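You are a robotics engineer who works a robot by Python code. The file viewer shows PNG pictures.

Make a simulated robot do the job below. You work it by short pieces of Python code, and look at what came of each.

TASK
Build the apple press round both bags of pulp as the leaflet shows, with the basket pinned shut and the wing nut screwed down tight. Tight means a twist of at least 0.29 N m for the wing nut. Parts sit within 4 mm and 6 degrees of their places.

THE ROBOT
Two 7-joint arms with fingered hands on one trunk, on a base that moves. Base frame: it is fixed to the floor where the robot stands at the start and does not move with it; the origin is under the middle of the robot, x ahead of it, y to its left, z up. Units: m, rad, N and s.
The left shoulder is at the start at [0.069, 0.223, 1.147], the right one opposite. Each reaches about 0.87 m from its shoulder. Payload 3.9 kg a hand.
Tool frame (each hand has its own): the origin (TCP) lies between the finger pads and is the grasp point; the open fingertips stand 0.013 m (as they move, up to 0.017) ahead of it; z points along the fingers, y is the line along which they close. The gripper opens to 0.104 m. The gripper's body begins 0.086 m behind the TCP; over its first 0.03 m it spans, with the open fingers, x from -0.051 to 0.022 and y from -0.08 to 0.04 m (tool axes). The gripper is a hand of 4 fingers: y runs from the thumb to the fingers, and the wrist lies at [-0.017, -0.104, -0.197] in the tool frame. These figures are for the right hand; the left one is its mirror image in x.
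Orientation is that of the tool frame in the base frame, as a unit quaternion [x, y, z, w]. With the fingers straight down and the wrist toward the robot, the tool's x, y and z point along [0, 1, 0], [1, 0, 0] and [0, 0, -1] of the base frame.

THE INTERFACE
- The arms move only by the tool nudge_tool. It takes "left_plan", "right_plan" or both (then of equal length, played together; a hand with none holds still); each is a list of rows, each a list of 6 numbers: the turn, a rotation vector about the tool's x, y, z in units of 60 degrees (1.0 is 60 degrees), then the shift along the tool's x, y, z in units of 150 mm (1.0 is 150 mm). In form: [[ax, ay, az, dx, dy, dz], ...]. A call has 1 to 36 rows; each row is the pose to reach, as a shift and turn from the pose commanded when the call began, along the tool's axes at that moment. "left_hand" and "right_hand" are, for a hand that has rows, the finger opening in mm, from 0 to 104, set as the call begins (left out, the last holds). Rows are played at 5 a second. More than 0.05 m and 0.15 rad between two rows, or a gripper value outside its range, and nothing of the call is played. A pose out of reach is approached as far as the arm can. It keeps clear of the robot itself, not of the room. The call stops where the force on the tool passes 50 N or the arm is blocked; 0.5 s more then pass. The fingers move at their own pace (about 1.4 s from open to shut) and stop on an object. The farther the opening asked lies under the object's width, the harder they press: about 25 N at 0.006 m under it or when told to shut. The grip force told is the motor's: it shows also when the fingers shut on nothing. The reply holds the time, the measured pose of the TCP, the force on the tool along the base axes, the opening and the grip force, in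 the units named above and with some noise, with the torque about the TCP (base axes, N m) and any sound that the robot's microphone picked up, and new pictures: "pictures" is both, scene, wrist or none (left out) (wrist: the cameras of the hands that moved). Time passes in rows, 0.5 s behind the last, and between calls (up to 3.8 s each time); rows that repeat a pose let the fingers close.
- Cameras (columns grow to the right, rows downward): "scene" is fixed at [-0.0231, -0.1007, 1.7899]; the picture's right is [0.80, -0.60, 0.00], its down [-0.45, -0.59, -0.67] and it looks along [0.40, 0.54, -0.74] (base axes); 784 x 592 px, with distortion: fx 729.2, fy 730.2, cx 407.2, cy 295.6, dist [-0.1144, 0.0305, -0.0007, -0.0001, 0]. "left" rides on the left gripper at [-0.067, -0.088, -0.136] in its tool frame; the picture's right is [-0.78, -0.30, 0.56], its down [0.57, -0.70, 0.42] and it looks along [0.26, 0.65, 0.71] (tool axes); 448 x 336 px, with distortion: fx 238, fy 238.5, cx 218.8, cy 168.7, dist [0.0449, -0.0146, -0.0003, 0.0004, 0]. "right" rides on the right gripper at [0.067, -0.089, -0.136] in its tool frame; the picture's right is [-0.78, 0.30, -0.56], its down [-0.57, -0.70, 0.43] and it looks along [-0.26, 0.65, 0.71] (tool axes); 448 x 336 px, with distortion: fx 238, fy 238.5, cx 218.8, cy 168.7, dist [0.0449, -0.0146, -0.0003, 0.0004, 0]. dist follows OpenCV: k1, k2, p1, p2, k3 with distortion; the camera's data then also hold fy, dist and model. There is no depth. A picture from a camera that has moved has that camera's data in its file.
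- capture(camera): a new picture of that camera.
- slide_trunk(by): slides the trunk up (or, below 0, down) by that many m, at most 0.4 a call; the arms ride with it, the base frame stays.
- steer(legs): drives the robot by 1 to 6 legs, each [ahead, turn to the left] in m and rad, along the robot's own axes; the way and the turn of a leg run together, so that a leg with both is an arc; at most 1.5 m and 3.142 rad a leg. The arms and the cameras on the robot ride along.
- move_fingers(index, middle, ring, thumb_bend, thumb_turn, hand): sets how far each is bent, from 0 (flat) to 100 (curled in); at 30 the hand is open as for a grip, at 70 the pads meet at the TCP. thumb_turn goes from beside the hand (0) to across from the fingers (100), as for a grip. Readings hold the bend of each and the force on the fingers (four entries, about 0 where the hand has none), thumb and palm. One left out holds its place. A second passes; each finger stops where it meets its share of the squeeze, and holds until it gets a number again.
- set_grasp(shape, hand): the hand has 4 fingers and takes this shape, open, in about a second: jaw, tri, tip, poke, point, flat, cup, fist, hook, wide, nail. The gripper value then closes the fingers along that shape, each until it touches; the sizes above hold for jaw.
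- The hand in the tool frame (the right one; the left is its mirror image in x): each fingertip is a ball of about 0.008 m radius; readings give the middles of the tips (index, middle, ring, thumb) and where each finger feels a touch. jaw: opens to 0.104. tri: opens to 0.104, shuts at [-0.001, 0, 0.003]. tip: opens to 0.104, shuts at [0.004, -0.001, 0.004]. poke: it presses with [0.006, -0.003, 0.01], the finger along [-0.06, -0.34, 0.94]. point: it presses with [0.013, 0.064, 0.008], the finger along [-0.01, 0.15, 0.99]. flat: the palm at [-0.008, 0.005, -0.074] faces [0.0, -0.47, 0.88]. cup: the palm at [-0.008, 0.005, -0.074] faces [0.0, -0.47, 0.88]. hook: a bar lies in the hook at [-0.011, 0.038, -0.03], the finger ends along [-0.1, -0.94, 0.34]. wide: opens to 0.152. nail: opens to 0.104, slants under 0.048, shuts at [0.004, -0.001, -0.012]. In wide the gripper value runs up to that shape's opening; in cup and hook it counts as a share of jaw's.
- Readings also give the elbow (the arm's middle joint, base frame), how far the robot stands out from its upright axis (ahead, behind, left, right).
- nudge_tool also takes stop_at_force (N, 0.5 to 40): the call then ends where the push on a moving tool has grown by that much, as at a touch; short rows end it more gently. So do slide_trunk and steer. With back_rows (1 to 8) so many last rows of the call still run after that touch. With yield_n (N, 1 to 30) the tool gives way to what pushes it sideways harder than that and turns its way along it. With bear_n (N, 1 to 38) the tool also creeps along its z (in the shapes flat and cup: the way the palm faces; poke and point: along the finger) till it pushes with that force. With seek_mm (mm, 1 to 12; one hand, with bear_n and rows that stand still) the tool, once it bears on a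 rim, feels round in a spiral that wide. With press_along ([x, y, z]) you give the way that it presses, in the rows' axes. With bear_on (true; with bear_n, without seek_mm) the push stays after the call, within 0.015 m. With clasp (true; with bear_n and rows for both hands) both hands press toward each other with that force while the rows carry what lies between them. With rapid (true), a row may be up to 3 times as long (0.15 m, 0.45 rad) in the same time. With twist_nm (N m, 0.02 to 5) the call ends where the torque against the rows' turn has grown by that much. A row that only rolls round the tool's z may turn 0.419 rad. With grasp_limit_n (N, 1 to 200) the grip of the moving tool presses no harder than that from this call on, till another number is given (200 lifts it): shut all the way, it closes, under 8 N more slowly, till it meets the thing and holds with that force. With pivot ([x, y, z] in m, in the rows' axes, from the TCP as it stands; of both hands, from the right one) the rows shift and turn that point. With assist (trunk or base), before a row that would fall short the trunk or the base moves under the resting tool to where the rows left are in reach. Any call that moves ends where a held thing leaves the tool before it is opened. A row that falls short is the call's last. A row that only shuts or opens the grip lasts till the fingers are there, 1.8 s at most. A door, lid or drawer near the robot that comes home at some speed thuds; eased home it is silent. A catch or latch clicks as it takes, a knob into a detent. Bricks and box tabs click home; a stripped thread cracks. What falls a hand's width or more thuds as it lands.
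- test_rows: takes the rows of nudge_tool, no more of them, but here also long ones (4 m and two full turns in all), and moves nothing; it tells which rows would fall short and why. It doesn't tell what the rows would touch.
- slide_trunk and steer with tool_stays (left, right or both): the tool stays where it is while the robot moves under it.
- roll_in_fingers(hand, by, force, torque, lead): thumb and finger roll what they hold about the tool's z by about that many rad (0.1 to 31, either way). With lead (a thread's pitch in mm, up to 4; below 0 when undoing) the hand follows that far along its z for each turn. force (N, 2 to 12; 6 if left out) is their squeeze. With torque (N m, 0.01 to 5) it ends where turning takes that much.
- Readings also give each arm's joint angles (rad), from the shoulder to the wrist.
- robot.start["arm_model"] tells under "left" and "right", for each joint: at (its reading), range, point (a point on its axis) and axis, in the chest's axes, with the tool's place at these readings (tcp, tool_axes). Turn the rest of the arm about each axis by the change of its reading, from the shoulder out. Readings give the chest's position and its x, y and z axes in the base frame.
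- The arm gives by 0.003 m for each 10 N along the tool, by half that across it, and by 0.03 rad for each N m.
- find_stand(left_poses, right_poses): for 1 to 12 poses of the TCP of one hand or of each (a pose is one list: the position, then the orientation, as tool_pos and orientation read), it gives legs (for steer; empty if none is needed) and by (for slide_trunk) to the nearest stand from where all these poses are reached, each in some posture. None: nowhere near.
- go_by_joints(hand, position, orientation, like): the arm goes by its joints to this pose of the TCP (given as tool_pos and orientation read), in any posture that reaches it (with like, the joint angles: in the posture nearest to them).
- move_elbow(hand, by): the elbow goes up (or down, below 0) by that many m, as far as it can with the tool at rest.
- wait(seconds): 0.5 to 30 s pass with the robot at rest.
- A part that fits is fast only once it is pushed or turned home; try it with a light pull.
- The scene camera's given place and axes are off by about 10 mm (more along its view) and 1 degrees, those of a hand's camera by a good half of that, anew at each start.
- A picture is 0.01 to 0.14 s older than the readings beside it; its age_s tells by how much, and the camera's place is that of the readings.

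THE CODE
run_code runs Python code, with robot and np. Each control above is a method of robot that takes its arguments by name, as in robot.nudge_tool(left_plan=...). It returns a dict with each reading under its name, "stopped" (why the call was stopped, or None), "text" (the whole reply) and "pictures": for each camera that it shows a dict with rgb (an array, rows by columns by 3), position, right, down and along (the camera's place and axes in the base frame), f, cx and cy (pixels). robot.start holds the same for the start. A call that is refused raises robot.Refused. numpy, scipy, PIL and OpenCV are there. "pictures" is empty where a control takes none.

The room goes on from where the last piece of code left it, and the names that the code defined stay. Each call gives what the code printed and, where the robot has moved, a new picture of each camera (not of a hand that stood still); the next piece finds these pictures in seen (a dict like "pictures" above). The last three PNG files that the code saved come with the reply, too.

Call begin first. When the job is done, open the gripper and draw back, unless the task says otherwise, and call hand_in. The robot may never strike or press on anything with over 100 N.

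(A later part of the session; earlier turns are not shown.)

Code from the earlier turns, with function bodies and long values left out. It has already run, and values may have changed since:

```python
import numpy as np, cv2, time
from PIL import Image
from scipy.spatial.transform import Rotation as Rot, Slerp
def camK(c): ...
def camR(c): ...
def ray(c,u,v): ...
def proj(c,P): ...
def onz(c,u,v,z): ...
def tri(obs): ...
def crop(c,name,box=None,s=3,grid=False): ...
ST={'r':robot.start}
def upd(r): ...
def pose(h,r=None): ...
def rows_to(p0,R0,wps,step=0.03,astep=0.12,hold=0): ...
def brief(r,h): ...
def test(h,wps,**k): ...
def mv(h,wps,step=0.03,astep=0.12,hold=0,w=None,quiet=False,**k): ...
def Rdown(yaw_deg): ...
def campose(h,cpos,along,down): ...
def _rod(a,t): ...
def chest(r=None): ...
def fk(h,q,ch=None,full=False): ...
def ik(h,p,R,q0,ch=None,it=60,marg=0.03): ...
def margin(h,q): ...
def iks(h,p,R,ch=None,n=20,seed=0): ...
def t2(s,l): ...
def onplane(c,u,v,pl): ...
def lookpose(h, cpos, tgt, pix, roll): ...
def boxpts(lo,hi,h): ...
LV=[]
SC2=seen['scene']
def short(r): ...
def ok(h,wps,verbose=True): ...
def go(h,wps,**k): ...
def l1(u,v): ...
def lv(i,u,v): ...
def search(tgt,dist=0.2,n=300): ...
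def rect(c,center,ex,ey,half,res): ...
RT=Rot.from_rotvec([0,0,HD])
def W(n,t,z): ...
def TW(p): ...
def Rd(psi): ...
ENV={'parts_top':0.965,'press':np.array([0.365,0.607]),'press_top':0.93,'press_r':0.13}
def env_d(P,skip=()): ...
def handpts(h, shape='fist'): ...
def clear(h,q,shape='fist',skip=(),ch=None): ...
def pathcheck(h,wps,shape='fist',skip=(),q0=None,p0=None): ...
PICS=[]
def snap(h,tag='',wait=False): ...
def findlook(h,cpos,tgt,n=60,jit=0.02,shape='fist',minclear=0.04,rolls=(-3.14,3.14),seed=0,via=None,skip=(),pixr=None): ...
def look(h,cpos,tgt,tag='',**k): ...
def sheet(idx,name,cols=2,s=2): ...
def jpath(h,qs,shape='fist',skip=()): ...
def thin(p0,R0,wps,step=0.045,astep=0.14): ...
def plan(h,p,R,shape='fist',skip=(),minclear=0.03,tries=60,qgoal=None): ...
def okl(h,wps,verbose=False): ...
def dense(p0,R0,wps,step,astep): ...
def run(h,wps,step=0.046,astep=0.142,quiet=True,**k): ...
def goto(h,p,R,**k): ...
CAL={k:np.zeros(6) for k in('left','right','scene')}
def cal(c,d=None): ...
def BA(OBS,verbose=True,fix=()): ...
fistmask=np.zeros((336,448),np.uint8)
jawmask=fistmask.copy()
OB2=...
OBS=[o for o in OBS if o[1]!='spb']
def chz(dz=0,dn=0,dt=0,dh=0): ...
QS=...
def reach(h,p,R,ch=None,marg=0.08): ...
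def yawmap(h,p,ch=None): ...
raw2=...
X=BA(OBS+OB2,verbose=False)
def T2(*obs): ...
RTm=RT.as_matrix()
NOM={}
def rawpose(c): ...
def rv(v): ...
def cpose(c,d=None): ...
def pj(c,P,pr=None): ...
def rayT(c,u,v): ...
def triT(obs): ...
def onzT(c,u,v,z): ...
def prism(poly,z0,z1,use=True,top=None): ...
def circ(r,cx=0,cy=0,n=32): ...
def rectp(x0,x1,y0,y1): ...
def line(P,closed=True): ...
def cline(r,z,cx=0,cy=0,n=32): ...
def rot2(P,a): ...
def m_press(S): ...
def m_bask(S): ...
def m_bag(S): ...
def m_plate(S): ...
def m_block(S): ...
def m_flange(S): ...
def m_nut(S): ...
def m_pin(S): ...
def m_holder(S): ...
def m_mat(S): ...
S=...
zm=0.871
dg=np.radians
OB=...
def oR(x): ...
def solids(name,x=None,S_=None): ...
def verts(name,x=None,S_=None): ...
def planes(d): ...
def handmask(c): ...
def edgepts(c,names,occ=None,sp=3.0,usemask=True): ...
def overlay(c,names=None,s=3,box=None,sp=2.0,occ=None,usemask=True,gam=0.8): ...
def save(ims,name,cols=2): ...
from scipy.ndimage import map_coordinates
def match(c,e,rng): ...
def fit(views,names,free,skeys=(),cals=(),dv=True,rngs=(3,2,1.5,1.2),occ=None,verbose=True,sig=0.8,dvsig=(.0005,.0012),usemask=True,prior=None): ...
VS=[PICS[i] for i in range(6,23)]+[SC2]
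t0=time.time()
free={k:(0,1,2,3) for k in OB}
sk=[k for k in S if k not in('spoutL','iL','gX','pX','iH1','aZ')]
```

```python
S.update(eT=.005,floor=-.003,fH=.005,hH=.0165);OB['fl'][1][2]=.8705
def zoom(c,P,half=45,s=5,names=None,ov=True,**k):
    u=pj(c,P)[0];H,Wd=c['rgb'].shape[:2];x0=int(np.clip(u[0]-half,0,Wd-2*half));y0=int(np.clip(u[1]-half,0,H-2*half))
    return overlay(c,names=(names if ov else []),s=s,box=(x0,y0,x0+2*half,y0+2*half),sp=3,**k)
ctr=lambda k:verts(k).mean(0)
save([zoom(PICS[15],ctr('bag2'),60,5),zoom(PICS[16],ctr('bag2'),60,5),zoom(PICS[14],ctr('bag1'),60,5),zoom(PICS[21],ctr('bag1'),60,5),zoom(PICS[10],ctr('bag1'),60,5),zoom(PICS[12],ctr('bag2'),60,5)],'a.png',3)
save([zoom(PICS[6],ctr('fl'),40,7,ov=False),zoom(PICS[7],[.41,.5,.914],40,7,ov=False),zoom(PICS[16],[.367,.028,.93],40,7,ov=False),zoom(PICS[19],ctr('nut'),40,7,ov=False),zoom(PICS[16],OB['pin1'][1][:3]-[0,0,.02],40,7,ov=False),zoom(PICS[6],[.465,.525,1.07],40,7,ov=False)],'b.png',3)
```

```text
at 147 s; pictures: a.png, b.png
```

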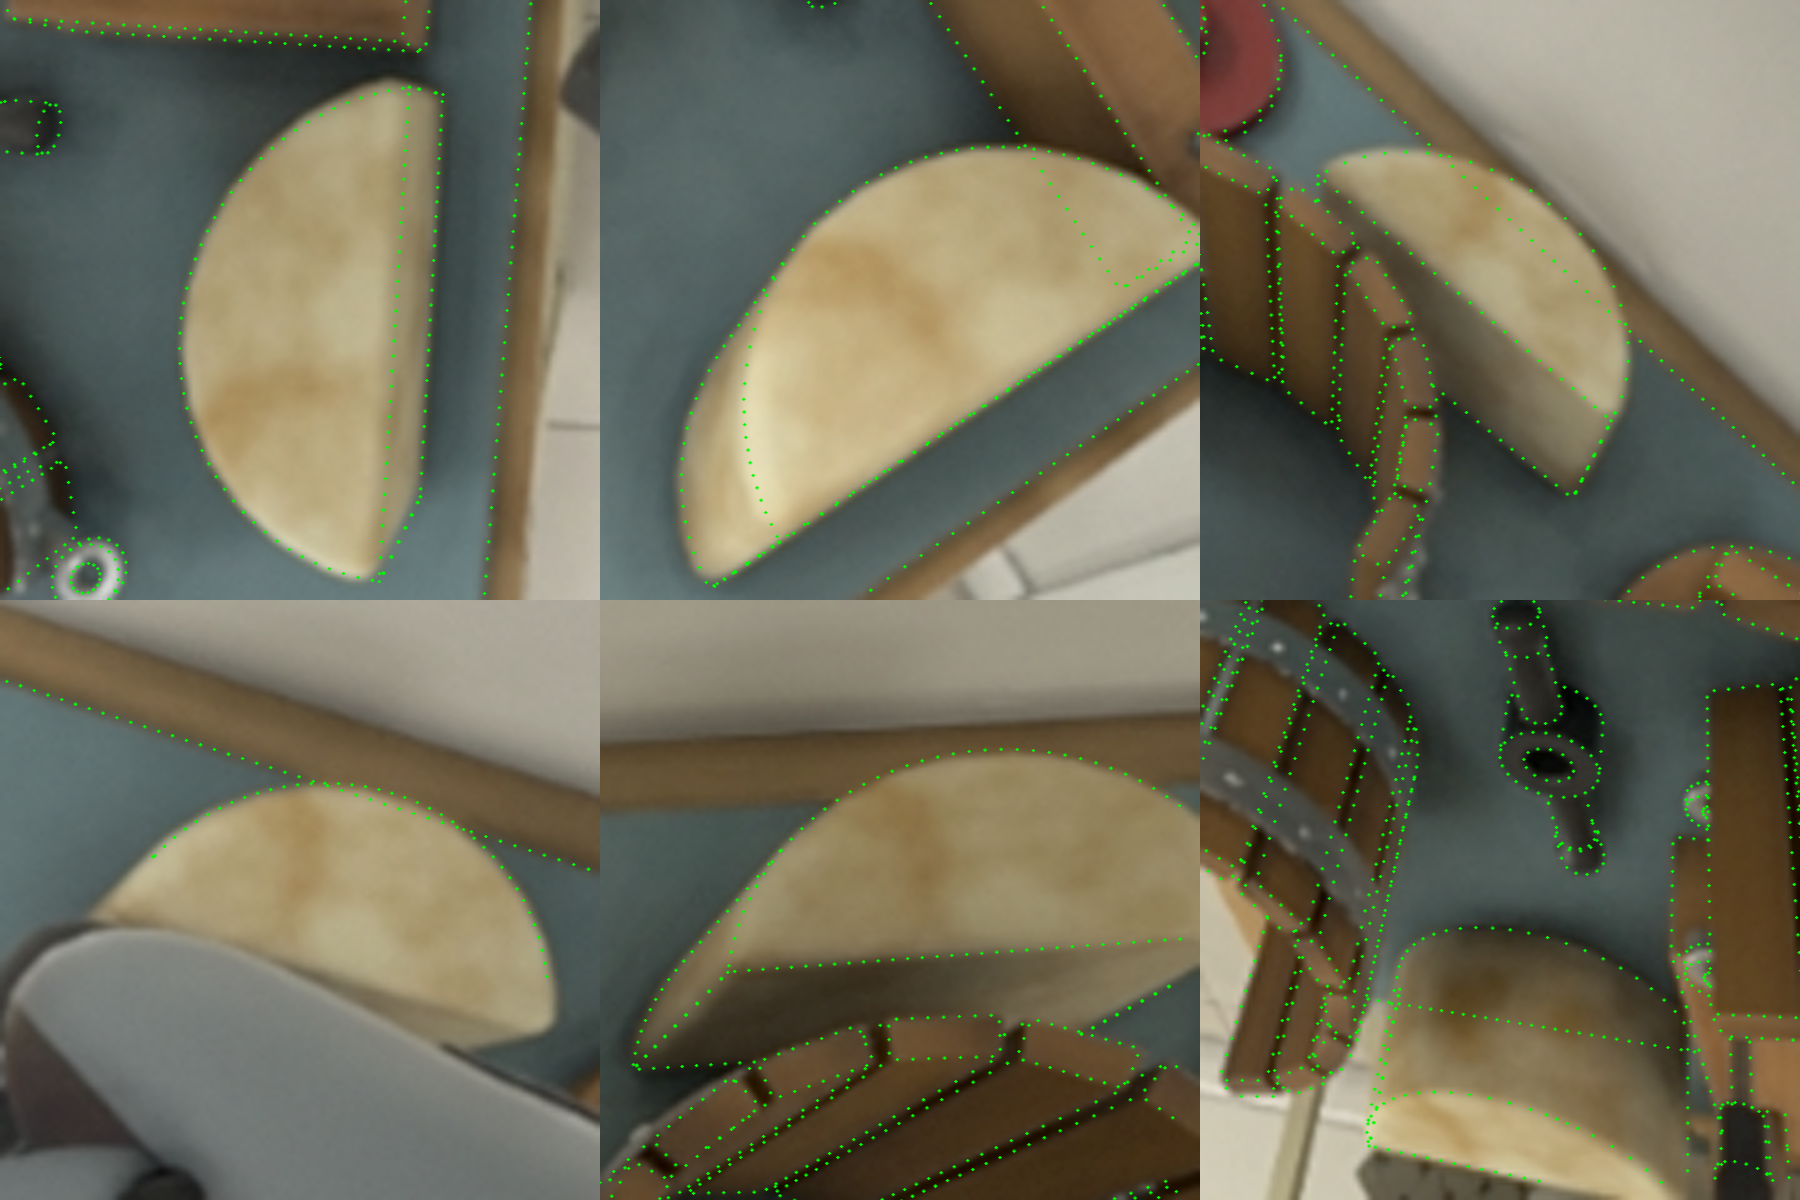

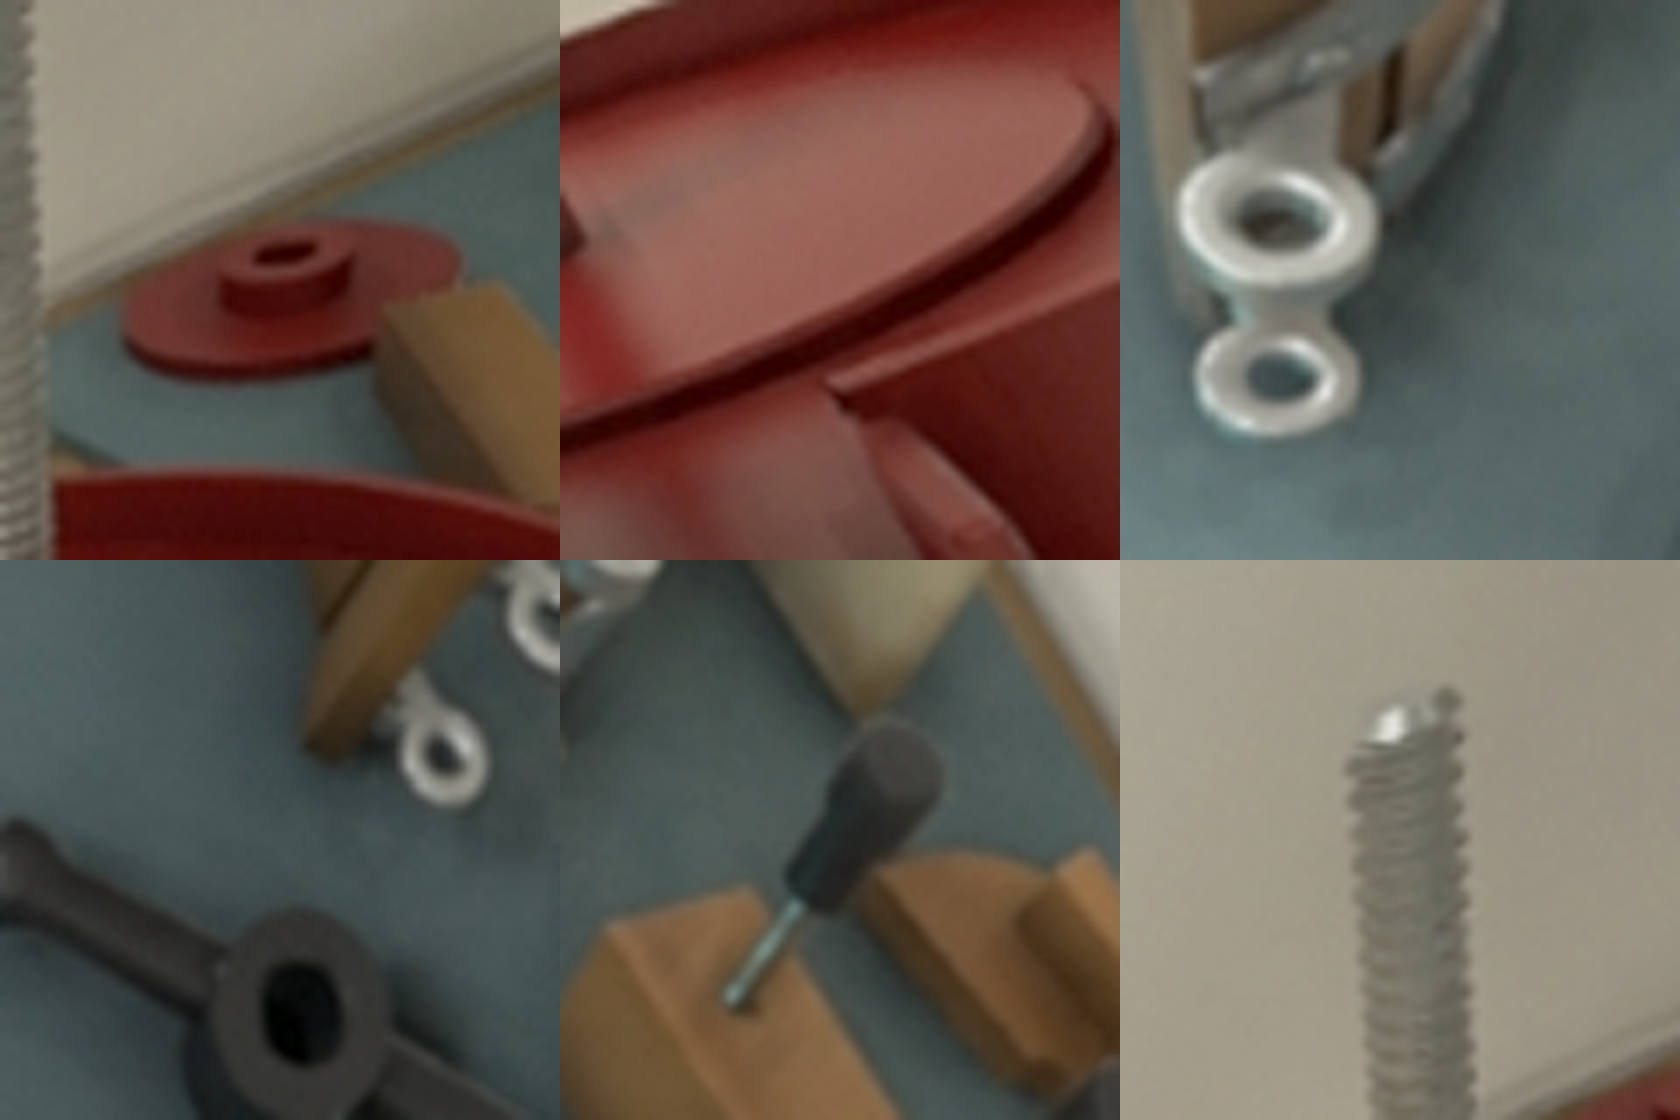

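```python
def m_bag(S):
    a=np.arccos(S['gX']/S['gR']);A=np.linspace(-a,a,25)
    return [prism(np.c_[S['gR']*np.cos(A),S['gR']*np.sin(A)],0,S['gH'])]
OB['bag1'][0]=OB['bag2'][0]=m_bag;S.pop('gY')
fit(VS,['bag1','bag2'],{'bag1':(0,1,2,3),'bag2':(0,1,2,3)},['gR','gX','gH'],dv=False,rngs=(2,1.5,1.5,1.2,1.2))
Lp=np.array([v for k,v in X.items() if k[0]=='L']);mu=Lp.mean(0);n=np.linalg.svd(Lp-mu)[2][2];n*=-np.sign(n[0]);LF=(mu,n);ex=np.cross([0,0,1.],n);ex/=np.linalg.norm(ex);ey=np.cross(ex,n)
def cell(c,u,v,half=0.04,res=0.0001):
    cc=cal(c);im=rect(cc,onplane(cc,u,v,LF),ex,ey,half,res);return np.clip((im/255.)**0.7*290,0,255).astype(np.uint8)
C3=cell(LV[3],170+1210/5,30+850/5);C3b=cell(LV[0],130+550/4,550/4);C4=cell(LV[2],170+820/5,30+790/5);C2=cell(LV[3],170+470/5,30+790/5)
save([C3,C3b,C4,C2],'a.png')
```

```text
n 1341 median|e| 0.24
  bag1 [0.6205 0.167  0.8726] [3. 0. 0.] sd [0.24, 0.11, 0.28, 0.13]
  bag2 [ 0.4393 -0.0588  0.8736] [92.1  0.   0. ] sd [0.12, 0.21, 0.3, 0.13]
{'gR': 59.3, 'gX': 10.8, 'gH': 63.8}
at 147 s; pictures: a.png
```

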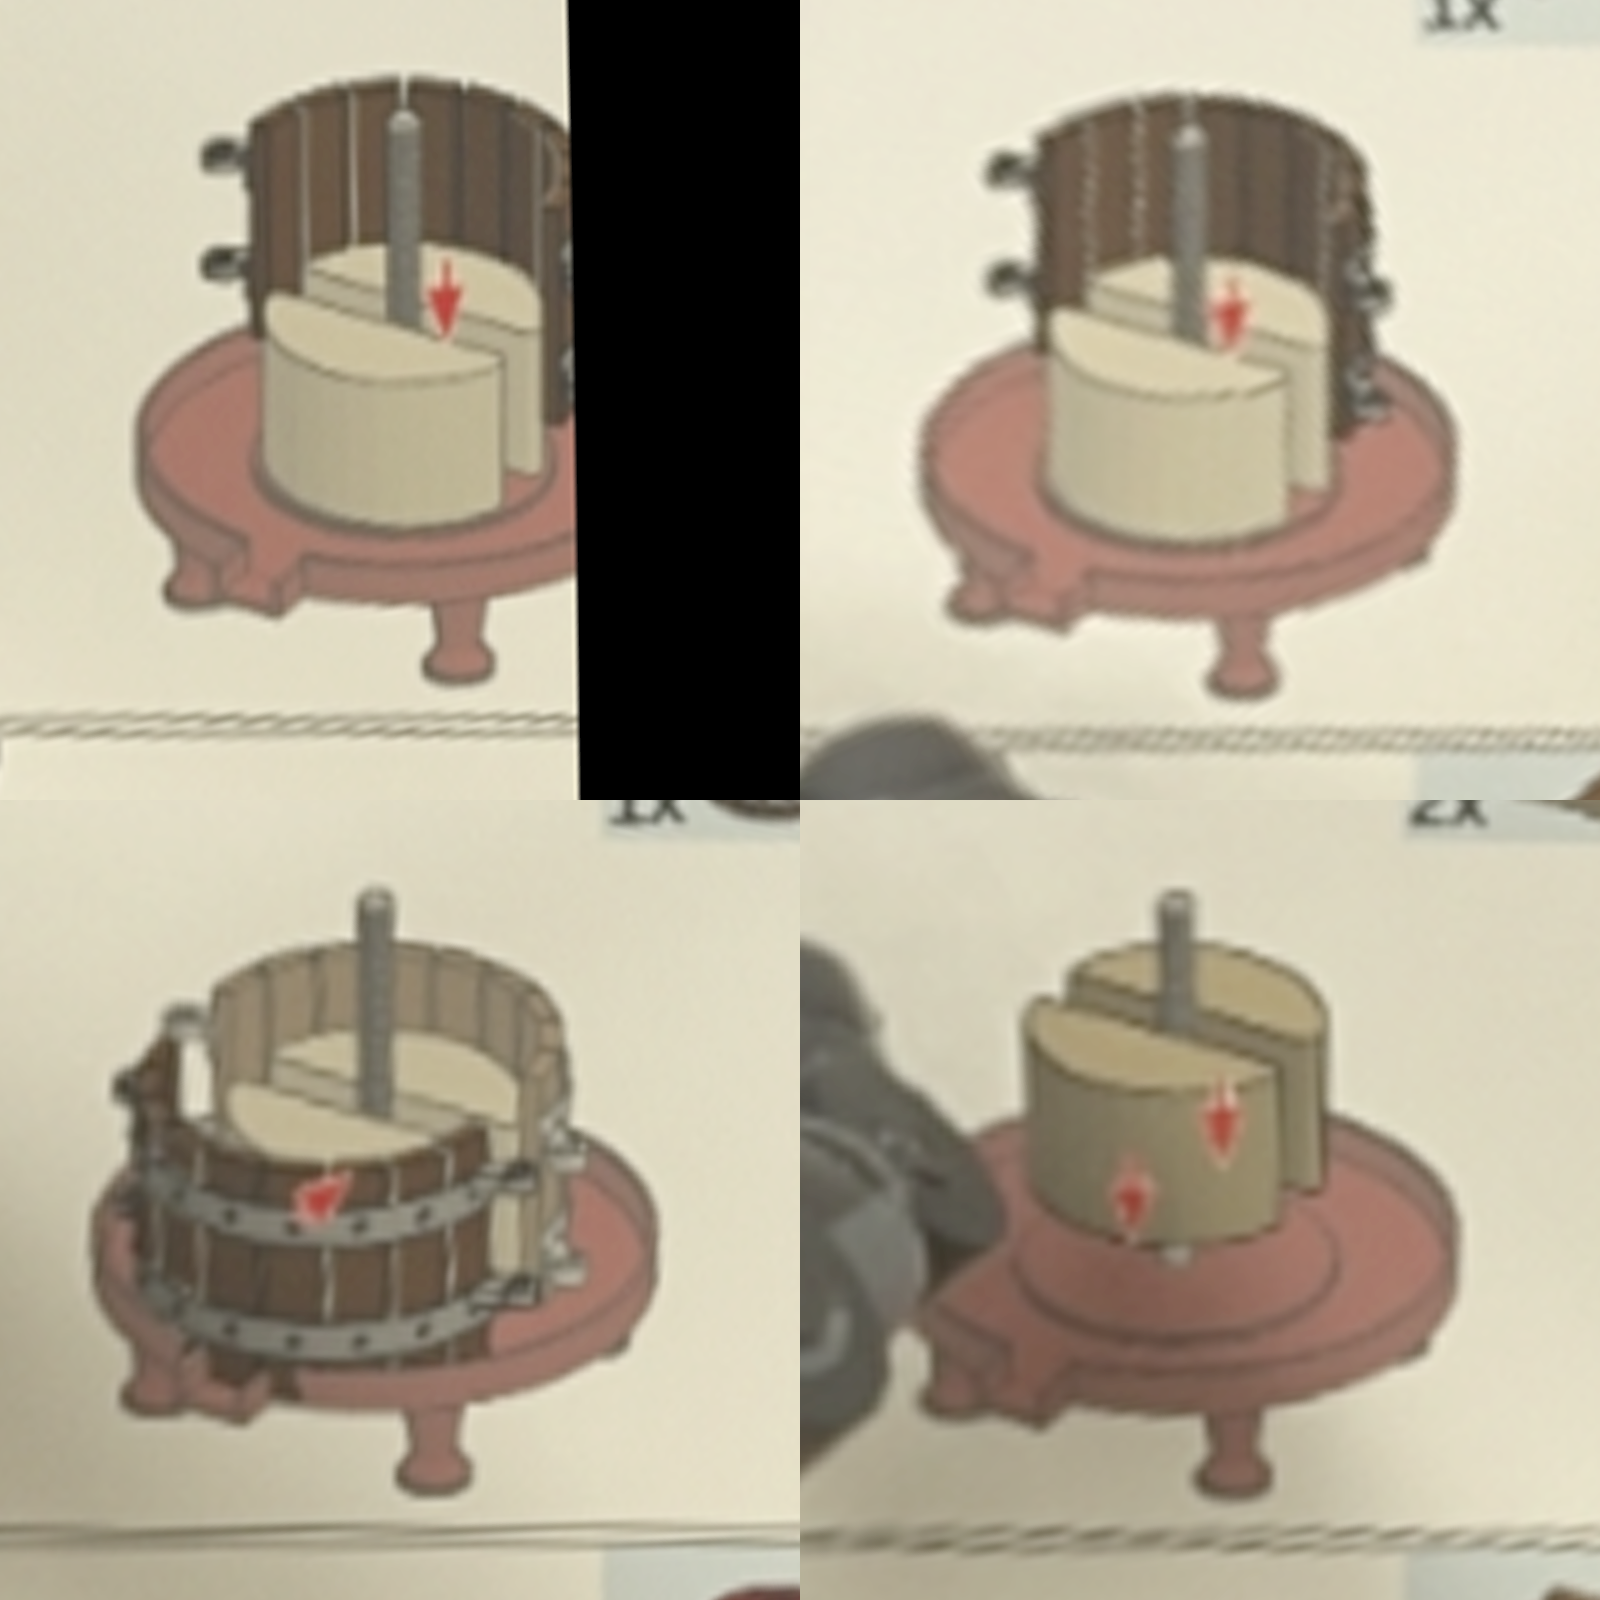

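```python
ENV['parts_top']=0.985
r=goto('right',W(0.45,0.0,1.15),Rd(20));print(r['right_joint angles'],r['right_elbow'])
p0,R0=pose('left')
r=go('left',[(W(0.40,0.72,1.22),Rd(0))],quiet=True);print(r['left_joint angles'],r['left_elbow'])
for s in iks('left',W(0.42,0.62,1.25),Rd(0),n=30)[:12]:print(round(s[0],2),s[1],TW(s[2]))
```

```text
[-0.028, 2.332, -0.236, 2.51, 1.133, -0.304, 1.051] [0.1271, -0.1592, 1.5392]
[1.738, 2.477, -1.766, 2.386, 1.59, -0.902, 0.276] [-0.2061, 0.6919, 1.4188]
0.32 [ 2.4968 -0.0828  2.2397  2.1546 -1.4981 -1.2012 -1.5205] [0.2529 0.3185 1.556 ]
0.24 [ 2.3917 -0.1603  2.1453  2.1608 -1.4281 -1.3113 -1.5071] [0.2693 0.307  1.5263]
0.14 [ 2.2131 -0.2601  1.9798  2.172  -1.3247 -1.4752 -1.4713] [0.2906 0.2965 1.4776]
0.11 [-0.1799  1.2229  0.6965  2.1    -1.8168  1.5523 -2.8901] [0.0504 0.7531 1.2637]
0.1 [-0.1447  1.1904  0.6864  2.1034 -1.8413  1.586  -2.8996] [0.0558 0.7503 1.2543]
0.08 [-0.9231  1.5096  1.1173  2.4369  1.4246 -1.1475  0.6669] [-0.0099  0.7564  1.3816]
0.08 [-0.8846  1.502   1.087   2.438   1.4195 -1.163   0.6648] [-0.0087  0.7571  1.3767]
0.06 [-0.0343  1.0738  0.6663  2.1158 -1.9307  1.7024 -2.9403] [0.0761 0.7376 1.2231]
0.03 [-1.1172  1.5384  1.2726  2.4325  1.4465 -1.0756  0.6757] [-0.0152  0.7521  1.4042]
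0.03 [ 0.1439  0.7738  0.4693  2.4618  0.9532 -1.9771  0.4054] [0.1253 0.6841 1.1543]
0.03 [ 1.1424  2.3516 -1.1808  2.1786 -1.2119  0.7842 -2.972 ] [-0.016   0.7116  1.4896]
at 152 s; pictures: scene, right, left
```

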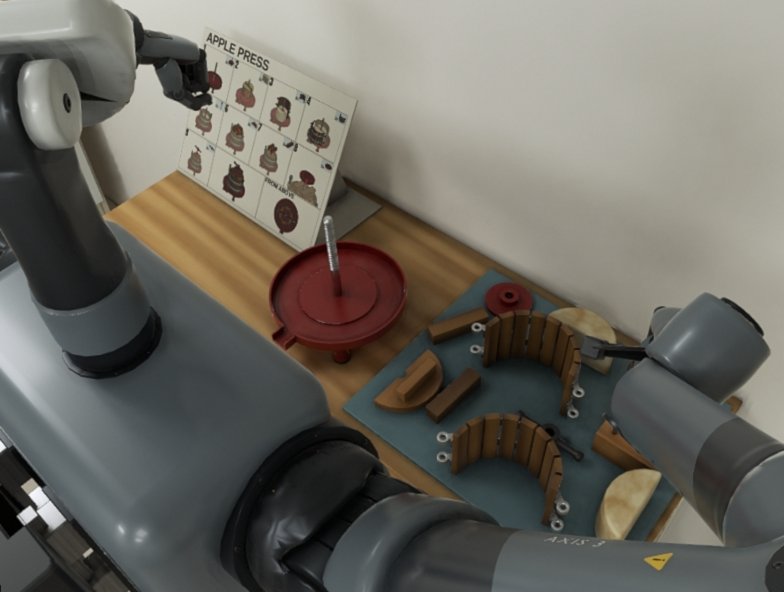

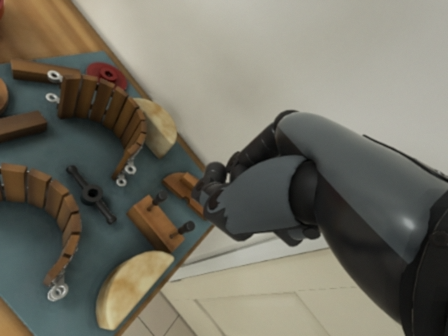

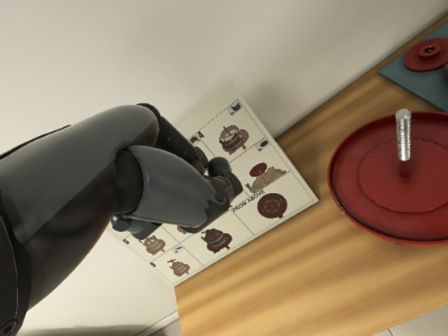

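```python
def gbj(h,p,R,like=None):
    k={} if like is None else dict(like=[float(x) for x in like])
    r=upd(robot.go_by_joints(hand=h,position=[float(x) for x in p],orientation=[float(x) for x in R.as_quat()],**k));brief(r,h);print(r[h+'_joint angles'],TW(r[h+'_elbow']));return r
pt=W(0.5,0.5,1.24);q,e=ik('left',pt,Rd(0),[0,1.1,0.2,2.1,1.3,-1.3,0.7],marg=0.1);print(q,e)
print(jpath('left',[np.array(ST['r']['left_joint angles']),q])[1])
r=gbj('left',pt,Rd(0),q)
r=upd(robot.set_grasp(shape='tri',hand='left'));print(r['left_fingertips'],r['left_bend'],r['left_width'])
def grip(h,w,n=2,**k):
    r=upd(robot.nudge_tool(**{h+'_plan':[[0.]*6]*n,h+'_hand':w},**k));return r
for w in(70,48,30,16,0,48):
    r=grip('left',w);print(w,r['left_width'],r['left_fingertips'],r['left_bend'])
```

```text
[ 0.4707  1.3825 -0.2139  2.3854  1.1058 -1.4787  0.978 ] 1.6280432347060494e-06
(np.float64(0.12264519516089958), 'spindle')
left t 155.3 pos [0.3856 0.5927 1.2402] q [0.63  0.777 0.    0.001] F [0.3, -0.1, 0.2] T [0.02, 0.02, -0.03] w 0.0 g 0.1  
[0.476, 1.377, -0.218, 2.384, 1.105, -1.482, 0.979] [0.1599 0.7488 1.3128]
[[-0.0116, 0.0543, 0.0039], [0.0111, 0.0508, 0.0042], [0.0302, -0.0079, -0.055], [-0.0005, -0.0569, 0.0022]] [33.0, 37.0, 96.0, 37.0, 96.0] 0.09
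70 0.0718 [[-0.0105, 0.043, 0.0032], [0.0102, 0.0416, 0.0038], [0.0305, -0.007, -0.0537], [0.0002, -0.0433, 0.003]] [43.0, 44.0, 95.0, 43.0, 99.0]
48 0.0471 [[-0.0102, 0.0313, 0.0033], [0.0111, 0.0324, 0.004], [0.0305, -0.007, -0.0537], [0.0002, -0.0316, 0.0024]] [52.0, 52.0, 95.0, 50.0, 100.0]
30 0.0314 [[-0.0082, 0.023, 0.0042], [0.0111, 0.023, 0.0041], [0.0305, -0.007, -0.0537], [-0.0004, -0.0221, 0.0021]] [59.0, 59.0, 95.0, 58.0, 100.0]
16 0.015 [[-0.0076, 0.0162, 0.005], [0.0105, 0.0158, 0.0042], [0.0305, -0.007, -0.0537], [0.0001, -0.0176, 0.0024]] [64.0, 64.0, 95.0, 65.0, 100.0]
0 0.0002 [[-0.0068, 0.0061, 0.0038], [0.0108, 0.0029, 0.0031], [0.0304, -0.0066, -0.0568], [-0.0002, -0.0016, 0.0024]] [70.0, 72.0, 97.0, 70.0, 100.0]
48 0.0473 [[-0.01, 0.0317, 0.0043], [0.0109, 0.032, 0.0037], [0.0302, -0.0065, -0.0534], [0.0, -0.0333, 0.0027]] [52.0, 52.0, 95.0, 53.0, 100.0]
at 165 s; pictures: scene, left
```

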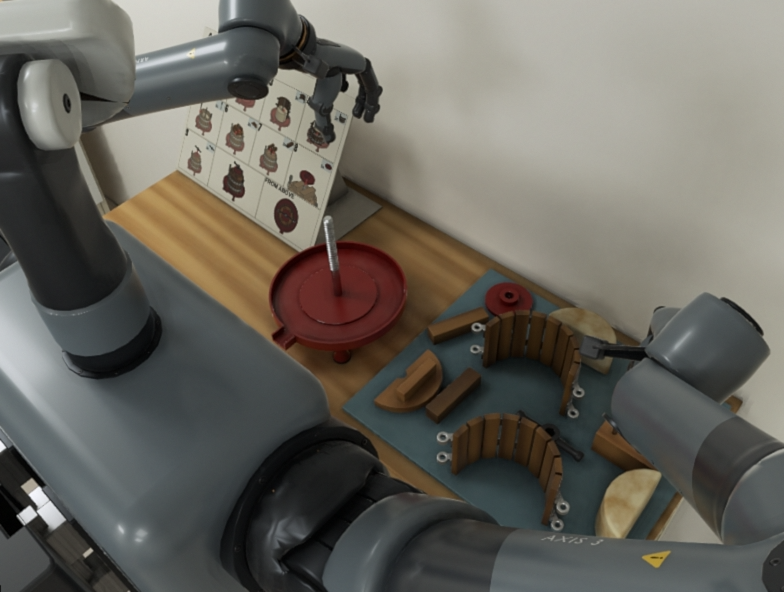

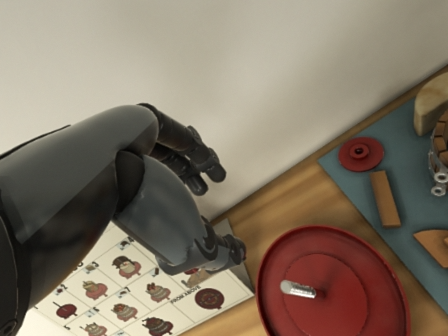

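```python
c=look('right',W(0.46,0.2,1.29),W(0.49,0.5,1.3),'hand',n=200,jit=0.01)
def handview(c,p,R,axes,name=None,res=0.0002,lo=(-0.13,-0.2),hi=(0.1,0.03),off=0):
    # rectify on a plane of the tool frame; axes = tool axes for (right, down)
    gx=np.arange(lo[0],hi[0],res);gy=np.arange(lo[1],hi[1],res);a,b=np.array(axes,float)
    P=gx[None,:,None]*a+gy[:,None,None]*b+off*np.cross(a,b)
    uv=pj(c,TW(p+R.apply(P.reshape(-1,3)))).reshape(len(gy),len(gx),2).astype(np.float32)
    im=cv2.remap(c['rgb'],uv[...,0],uv[...,1],cv2.INTER_CUBIC);im=((im/255.)**0.6*255).astype(np.uint8)
    for v in np.arange(-0.2,0.2,0.02):
        x=int((v-lo[0])/res);y=int((v-lo[1])/res);col=(255,0,0) if abs(v)<1e-6 else (0,150,255)
        cv2.line(im,(x,0),(x,len(gy)),col,1);cv2.line(im,(0,y),(len(gx),y),col,1)
        cv2.putText(im,'%d'%round(v*1e3),(x+2,12),0,0.45,(0,0,0));cv2.putText(im,'%d'%round(v*1e3),(2,y-2),0,0.45,(0,0,0))
    return im
if c is not None: save([handview(c,*pose('left'),[(0,1,0),(0,0,1)])],'a.png')
```

```text
no view hand
at 165 s; pictures: none, as the robot has not moved
```

```python
def looks(h,cpos,tgt,n=60,jit=0.01,shape='fist',minclear=0.04,seed=0,pixr=((300,345),(110,190)),skip=(),rolls=(-3.14,3.14)):
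    rng=np.random.default_rng(seed);q0=np.array(ST['r'][h+'_joint angles']);res=[]
    for i in range(n):
        pix=(rng.uniform(*pixr[0]),rng.uniform(*pixr[1]))
        if h=='right':pix=(448-pix[0],pix[1])
        p,R=lookpose(h,np.array(cpos)+rng.normal(0,jit,3),tgt,pix,rng.uniform(*rolls))
        for s in [q0]+QS[h][:3]:
            q,e=ik(h,p,R,s,it=30,marg=0.12)
            if e<1e-3 and q[3]>0.4 and q[1]<1.7 and clear(h,q,shape,skip)[0]>minclear:
                res.append((np.linalg.norm(q-q0),p,R,q));break
    res.sort(key=lambda x:x[0]);return res
res=looks('right',W(0.46,0.2,1.29),W(0.49,0.5,1.3),n=80)
for x in res[:8]:print(round(x[0],2),TW(x[1]),x[3],jpath('right',[np.array(ST['r']['right_joint angles']),x[3]])[1])
```

```text
2.19 [0.4731 0.3323 1.214 ] [ 0.4167  0.4036 -0.3891  2.0657  1.365  -1.0574  0.8555] (np.float64(0.1287247181244429), 'parts')
2.21 [0.5163 0.3446 1.2271] [ 0.4662  0.4009 -0.4213  1.9688  1.4045 -0.8147  0.5478] (np.float64(0.12394472978338214), 'parts')
2.22 [0.5132 0.3683 1.237 ] [ 0.456   0.367  -0.4766  1.9747  1.3721 -0.6823  0.5344] (np.float64(0.12075038774712481), 'parts')
2.23 [0.4582 0.3497 1.2309] [ 0.2263  0.263  -0.408   2.161   1.2443 -0.9415  1.2369] (np.float64(0.1218456763806635), 'parts')
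2.23 [0.4518 0.3578 1.2193] [ 0.2523  0.2737 -0.4286  2.1399  1.2543 -0.9732  1.1916] (np.float64(0.12055177221126868), 'parts')
2.24 [0.4687 0.3507 1.2084] [ 0.3079  0.3042 -0.3959  2.0312  1.4348 -0.9286  0.7837] (np.float64(0.11113975889346846), 'parts')
2.24 [0.5208 0.337  1.209 ] [ 0.506   0.4891 -0.464   1.956   1.4724 -0.7682  0.238 ] (np.float64(0.1299603375903817), 'parts')
2.26 [0.4453 0.3706 1.2148] [ 0.2048  0.2292 -0.4638  2.1428  1.2152 -0.9397  1.2722] (np.float64(0.11175760486088307), 'parts')
at 165 s; pictures: none, as the robot has not moved
```

```python
x=res[0];r=gbj('right',x[1],x[2],x[3]);c=snap('right','hand',wait=True)
ims=[handview(c,*pose('left'),[(0,1,0),(0,0,1)],res=0.00025)]
r=go('left',[(W(0.5,0.54,1.24),Rd(-60))],quiet=True) if ok('left',[(W(0.5,0.54,1.24),Rd(-60))]) else None
wps=[(W(0.5,0.54,1.24),Rd(-90))]
if ok('left',wps):
    go('left',wps,quiet=True);c=snap('right','hand2',wait=True);ims.append(handview(c,*pose('left'),[(1,0,0),(0,0,1)],res=0.00025))
save(ims,'a.png')
```

```text
right t 168.1 pos [0.3939 0.4231 1.214 ] q [ 0.345  0.725  0.235 -0.548] F [0.4, 0.7, 0.4] T [0.02, 0.0, -0.02] w 0.0002 g 0.1  
[0.949, 1.038, -0.995, 2.077, 2.019, -0.38, 0.723] [ 0.2688 -0.173   1.2915]
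at 173 s; pictures: scene, right, left, a.png
```

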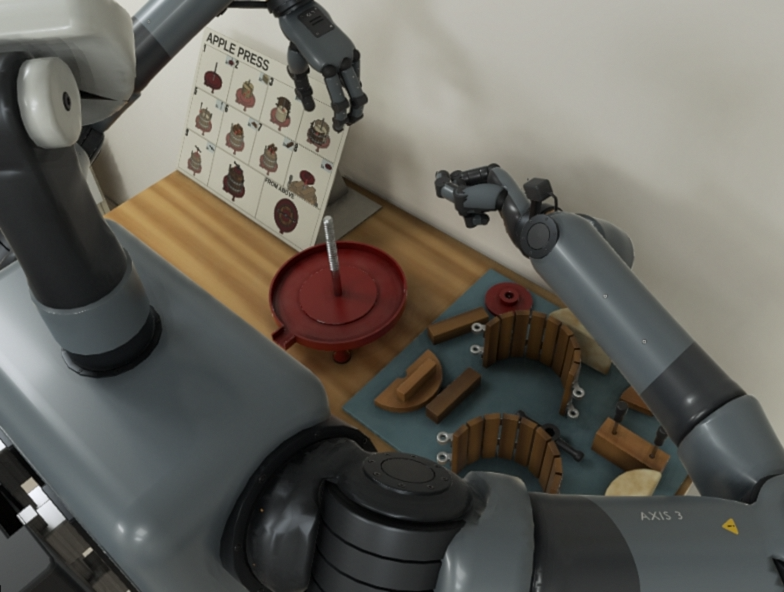

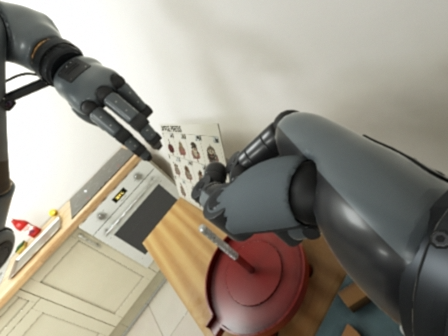

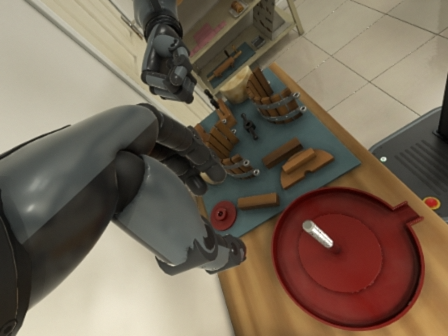

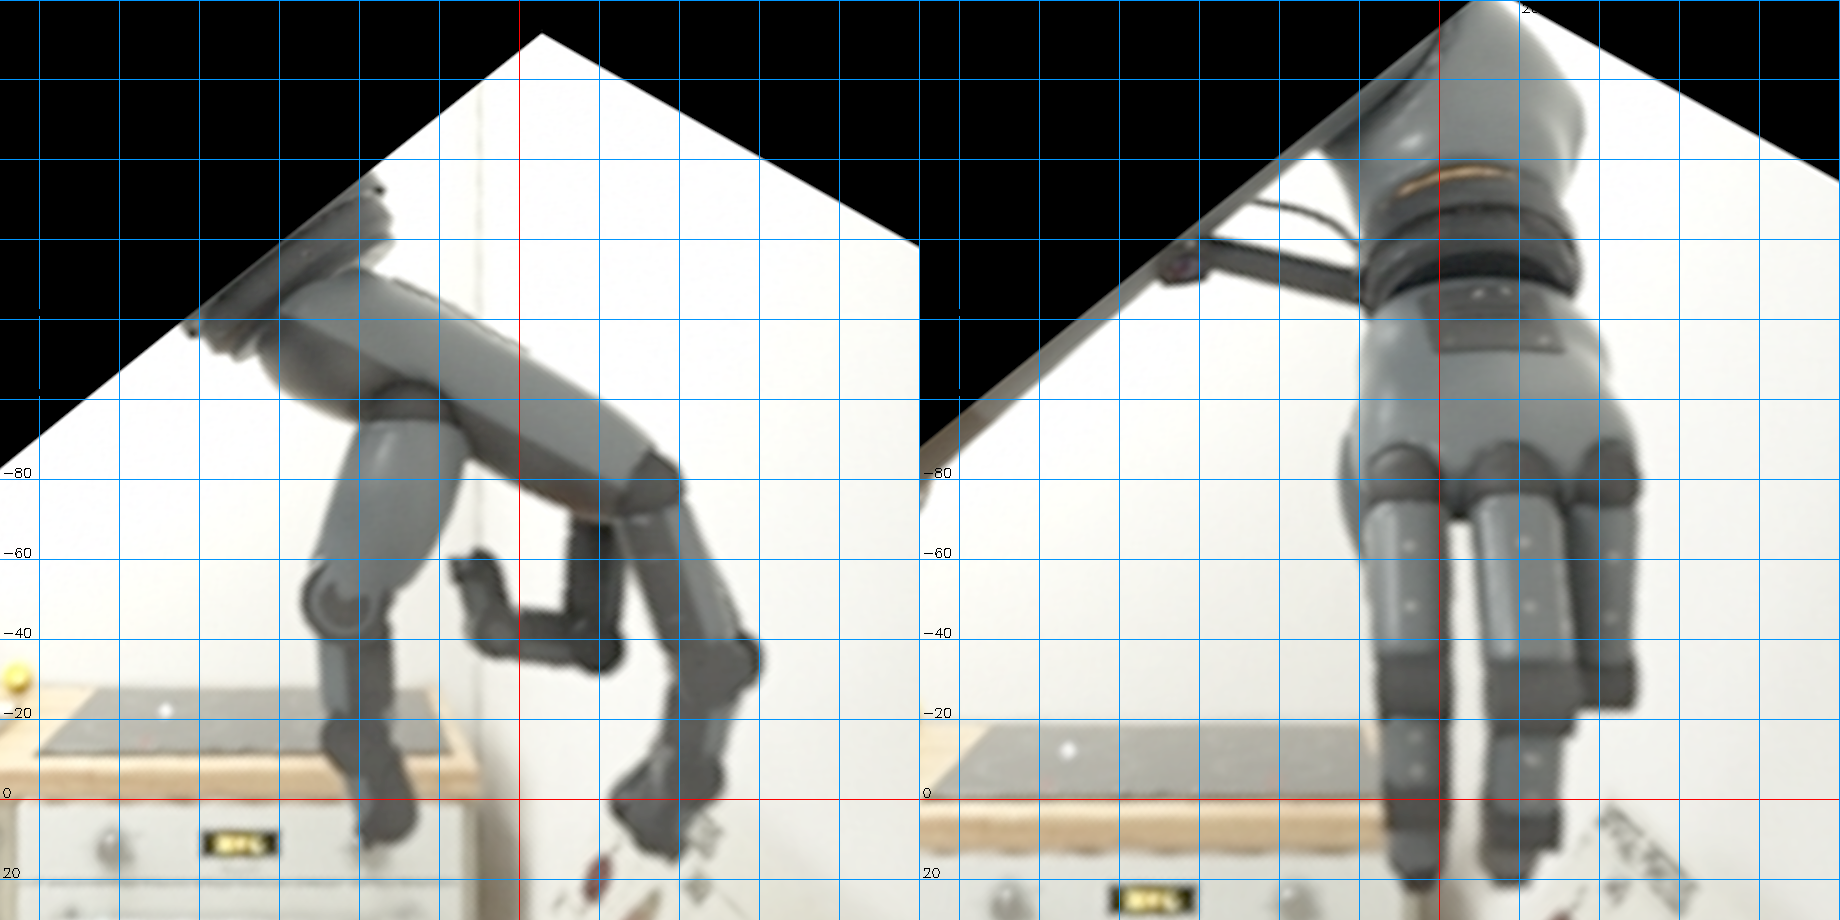

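```python
def handsph(h,shape='jaw',w=48):
    d=(w-48)/2;L=[]
    def chain(P,n=3):
        P=np.array(P,float)
        for a,b in zip(P[:-1],P[1:]): L.extend(a+(b-a)*t for t in np.arange(n)/n)
        L.append(P[-1])
    chain([[0,-32-d,3,8],[1,-41-.85*d,-14,9],[3,-41-.65*d,-32,9.5],[5,-44-.45*d,-50,11.5],[9,-33-.25*d,-72,16],[11,-27,-92,14]])
    for i,(x,xt) in enumerate(((9,9+d*.1),(-13,-11),(-35,-32.5-d*.1))):
        if (shape=='tri' and i==2) or (shape in('tip','nail') and i>0): chain([[x,30,-78,10],[x,19,-55,9],[x,19,-38,8],[x+3,-4,-40,8],[x+3,-10,-55,8]])
        else: chain([[xt,32+d,4-3*(i==2),8.5],[xt,43+.9*d,-5,8.5],[xt,45+.75*d,-20,8],[x,50+.55*d,-35,10],[x,41+.3*d,-56,9.5],[x,32,-78,10]])
    for x in(4,-14,-32): chain([[x,17,-84,14],[x*.9,-15,-100,16],[x*.7-4,-45,-114,19]])
    chain([[-17,-58,-135,31],[-17,-80,-165,35],[-17,-104,-197,45]]);chain([[15,-75,-130,8],[55,-90,-140,8],[68,-93,-143,15]])
    L=np.array(L)/1e3
    if h=='left':L[:,0]*=-1
    return L
def sdist(P,names):
    out={}
    for k in names:
        ds=[(P@N.T-b).max(1) for N,b in (planes(d) for d in solids(k) if d['n'])]
        if k=='press':
            x=OB[k][1];rr=np.linalg.norm(P[:,:2]-x[:2],axis=1);ds.append(np.maximum(np.abs(rr-0.1117)-0.002,P[:,2]-x[2]-S['rimZ']));ds.append(np.maximum(rr-0.1135,P[:,2]-x[2]+0.003))
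        if ds: out[k]=np.min(ds,0)
    out['wall']=0.735-P[:,0];out['mat']=P[:,2]-0.871
    return out
def hclear(h,pT,RTl,shape,w,skip=(),top=4):
    L=handsph(h,shape,w);P=pT+RTl.apply(L[:,:3]);d=sdist(P,[k for k in OB if k not in skip and k!='mat'])
    o=sorted((round(float((v-L[:,3]).min())*1e3,1),k,(L[(v-L[:,3]).argmin(),:3]*1e3).round().tolist()) for k,v in d.items())
    return o[:top]
Rz=lambda a:Rot.from_rotvec([0,0,np.radians(a)])
def RtT(psi,lean=0,pitch=0):
    # table frame; lean>0 moves the body toward tool -x; pitch>0 moves it toward tool +y
    return Rdown(psi)*Rot.from_rotvec([0,np.radians(lean),0])*Rot.from_rotvec([np.radians(pitch),0,0])
def at(x,loc,Rl):
    R=Rot.from_matrix(oR(x));return x[:3]+R.apply(loc),R*Rl
def B(pT,R): return RT.apply(pT),RT*R
def poseT(h): p,R=pose(h);return TW(p),RT.inv()*R
for k in('bag1','bag2'): OB[k][1][2]=0.871
S['gH']=0.066
PX=OB['press'][1]
gb=([0.0335,-0.018,0.055],RtT(0,20))
print(gb[1].apply([0,0,-1]))
p,R=at(OB['bag1'][1],*gb);print(p,hclear('right',p,R,'tri',60),reach('right',*B(p,R)))
p,R=at(OB['bag2'][1],*gb);print(p,hclear('right',p,R,'tri',60),reach('right',*B(p,R)))
xb=np.array([PX[0]+0.0012,PX[1],PX[2],0,0,0]);xf=np.array([PX[0]-0.0012,PX[1],PX[2],np.pi,0,0])
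p,R=at(xb,*gb);print(p,[hclear('right',p+[0,0,dz],R,'tri',48,top=1) for dz in(0,.02,.05,.1)],reach('right',*B(p,R)))
p,R=at(xf,*gb)
for dh in(40,50,60,70):print(dh,reach('right',*B(p,R),chz(dh=dh)),reach('right',*B(p+[0,0,0.14],R),chz(dh=dh)))
```

```text
[ 0.     -0.342   0.9397]
[0.6549 0.1507 0.926 ] [(4.1, 'bag1', [10.0, 38.0, 4.0]), (11.7, 'A', [1.0, -46.0, -14.0]), (15.7, 'wall', [-13.0, 53.0, -35.0]), (38.1, 'pl2', [-35.0, 19.0, -38.0])] [ 0.555   0.5359 -0.7484  1.4018  0.5914 -0.7878  0.8108]
[ 0.456  -0.0246  0.926 ] [(-2.2, 'pin2', [-32.0, 17.0, -84.0]), (4.1, 'bag2', [10.0, 38.0, 4.0]), (18.5, 'pin1', [-35.0, 30.0, -78.0]), (25.4, 'hold', [-12.0, 51.0, -25.0])] [ 0.4724  0.8852 -0.5497  1.4212  1.7147 -1.5848 -1.1719]
[0.4998 0.5069 0.9687] [[(2.5, 'press', [0.0, -32.0, 3.0])], [(2.4, 'press', [0.0, -32.0, 3.0])], [(2.4, 'press', [0.0, -32.0, 3.0])], [(2.4, 'press', [0.0, -32.0, 3.0])]] [ 0.7829 -0.0602 -1.2349  1.2846  0.0747 -1.1563  1.6467]
40 [ 1.0842  0.2433 -0.9274  0.8317  1.6016 -1.8843 -1.5762] [ 1.3036  0.5056 -1.0569  1.1443  2.0151 -1.9188 -1.3392]
50 [ 0.8759  0.5465 -0.8152  1.1944  1.6392 -1.8772 -1.4262] [ 1.0945  0.7795 -0.8855  1.4173  2.0019 -1.9178 -1.2178]
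60 [ 0.6658  0.788  -0.6726  1.4271  1.6871 -1.8507 -1.3536] [ 0.8433  1.0082 -0.6624  1.6194  2.0108 -1.9218 -1.1466]
70 [ 0.4175  0.9976 -0.4945  1.5942  1.7526 -1.7995 -1.3294] [ 0.511   1.1877 -0.3567  1.7673  2.0363 -1.9225 -1.1182]
at 173 s; pictures: none, as the robot has not moved
```

```python
for lean in(-20,-25,-30):
  for s in(0.018,0.02):
    g=([0.0335,s,0.052],RtT(0,lean))
    p,R=at(OB['bag2'][1],*g);print(lean,s,hclear('right',p,R,'tri',62,top=3),reach('right',*B(p,R)))
    p,R=at(xf,*g);print('    ',[hclear('right',p+[0,0,dz],R,'tri',48,top=1) for dz in(0,.01)])
g=([0.0335,0.019,0.052],RtT(0,-28));p,R=at(xf,*g)
for dh in(0,20,30,40,50,60):print(dh,reach('right',*B(p,R),chz(dh=dh)),reach('right',*B(p+[0,0,0.1],R),chz(dh=dh)))
```

```text
-20 0.018 [(5.1, 'bag2', [-11.0, 39.0, 4.0]), (9.3, 'B', [9.0, 47.0, -49.0]), (36.4, 'mat', [10.0, 39.0, 4.0])] [ 0.0236  1.4022 -0.57    2.0802  1.7298 -0.6351 -1.4619]
     [[(2.5, 'press', [0.0, -32.0, 3.0])], [(2.4, 'press', [0.0, -32.0, 3.0])]]
-20 0.02 [(5.2, 'bag2', [-11.0, 39.0, 4.0]), (7.5, 'B', [9.0, 47.0, -49.0]), (36.4, 'mat', [10.0, 39.0, 4.0])] [ 0.0177  1.4079 -0.5689  2.0859  1.7314 -0.6298 -1.4627]
     [[(4.5, 'press', [0.0, -32.0, 3.0])], [(4.4, 'press', [0.0, -32.0, 3.0])]]
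-25 0.018 [(5.1, 'bag2', [-11.0, 39.0, 4.0]), (5.9, 'B', [9.0, 47.0, -49.0]), (35.8, 'mat', [10.0, 39.0, 4.0])] [ 0.0679  1.4888 -0.6819  2.1175  1.7835 -0.4646 -1.5405]
     [[(2.3, 'press', [0.0, -32.0, 3.0])], [(2.2, 'press', [0.0, -32.0, 3.0])]]
-25 0.02 [(4.1, 'B', [9.0, 47.0, -49.0]), (5.2, 'bag2', [-11.0, 39.0, 4.0]), (35.8, 'mat', [10.0, 39.0, 4.0])] [ 0.0641  1.495  -0.6829  2.1229  1.7862 -0.4587 -1.5424]
     [[(4.2, 'press', [0.0, -32.0, 3.0])], [(4.1, 'press', [0.0, -32.0, 3.0])]]
-30 0.018 [(2.8, 'B', [9.0, 47.0, -49.0]), (5.1, 'bag2', [-11.0, 39.0, 4.0]), (35.2, 'mat', [10.0, 39.0, 4.0])] [ 0.2616  1.5882 -0.946   2.1475  1.9388 -0.2709 -1.7007]
     [[(2.0, 'press', [0.0, -32.0, 3.0])], [(2.0, 'press', [0.0, -32.0, 3.0])]]
-30 0.02 [(1.0, 'B', [9.0, 47.0, -49.0]), (5.2, 'bag2', [-11.0, 39.0, 4.0]), (35.2, 'mat', [10.0, 39.0, 4.0])] [ 0.2668  1.5948 -0.9557  2.1525  1.9478 -0.2644 -1.7084]
     [[(4.0, 'press', [0.0, -32.0, 3.0])], [(3.9, 'press', [0.0, -32.0, 3.0])]]
0 [ 1.2545 -0.2597 -1.0415  0.5789  1.7863 -1.4748 -2.3902] [ 1.3015 -0.0639 -0.9913  0.9731  1.845  -1.5309 -2.1188]
20 [ 0.9168  0.385  -0.9744  1.3656  1.7204 -1.3633 -2.0459] [ 0.9839  0.4541 -0.8539  1.54    1.7718 -1.4725 -1.8619]
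30 [ 0.7672  0.6298 -0.8867  1.5859  1.72   -1.312  -1.9697] [ 0.8254  0.6896 -0.7487  1.7437  1.7803 -1.4332 -1.791 ]
40 [ 0.5893  0.8586 -0.767   1.7653  1.7434 -1.2489 -1.9283] [ 0.6304  0.9161 -0.6004  1.9146  1.8136 -1.3819 -1.7527]
50 [ 0.3639  1.0764 -0.6077  1.9086  1.8026 -1.1628 -1.9251] [ 0.3683  1.1362 -0.3905  2.052   1.8839 -1.3057 -1.7547]
60 [ 0.0572  1.2797 -0.387   2.0128  1.9124 -1.0468 -1.9721] [-0.0304  1.3242 -0.0611  2.1488  1.9933 -1.2067 -1.8068]
at 173 s; pictures: none, as the robot has not moved
```

```python
ENV['press']=W(*PX[:2],0)[:2]
upd(robot.set_grasp(shape='fist',hand='left'))
res=looks('left',W(0.38,0.75,1.14),W(0.48,0.525,0.97),n=80,minclear=0.05)
res=[x for x in res if TW(x[1])[1]>0.70]
for x in res[:4]:print(round(x[0],2),TW(x[1]),x[3])
x=res[0];r=goto('left',x[1],x[2]);print(r['left_joint angles'],TW(r['left_elbow']));OBSL=(x[1],x[2])
snap('left','obs',wait=True)
upd(robot.set_grasp(shape='tri',hand='right'));grip('right',60)
pg,Rg=at(OB['bag1'][1],*gb)
r=goto('right',*B(pg+[0,0,0.125],Rg),shape='jaw');brief(r,'right');print(r['right_joint angles'],TW(r['right_elbow']))
c=snap('right','pre',wait=True);save([overlay(c,s=2),overlay(PICS[-2],s=2)],'a.png')
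```

```text
0.9 [0.4947 0.7063 1.0161] [ 0.0449  1.0172  0.1552  1.3865  1.9156 -1.2968 -0.8826]
0.95 [0.4836 0.7061 1.0056] [-0.0303  1.0496  0.1396  1.5044  1.8322 -1.2198 -0.797 ]
1.0 [0.4606 0.7122 0.9876] [ 0.0039  1.1139  0.0261  1.4246  1.8402 -1.2575 -0.3991]
1.03 [0.4947 0.7028 1.0181] [-0.0876  1.0091  0.2132  1.5925  1.8057 -1.1485 -0.9078]
[0.058, 0.995, 0.18, 1.382, 1.885, -1.323, -0.874] [0.1039 0.7216 1.1945]
right t 182.5 pos [0.6092 0.2842 1.0529] q [ 0.601  0.78   0.105 -0.139] F [0.0, 0.1, -0.9] T [-0.01, -0.04, 0.0] w 0.0604 g 0.0  
    ["right joints allow a turn about the tool's z of: [2.094, -0.349]"]
[1.204, 1.035, -1.487, 1.719, 0.908, -0.609, 1.372] [ 0.2997 -0.1568  1.3296]
at 183 s; pictures: scene, right, left, a.png
```

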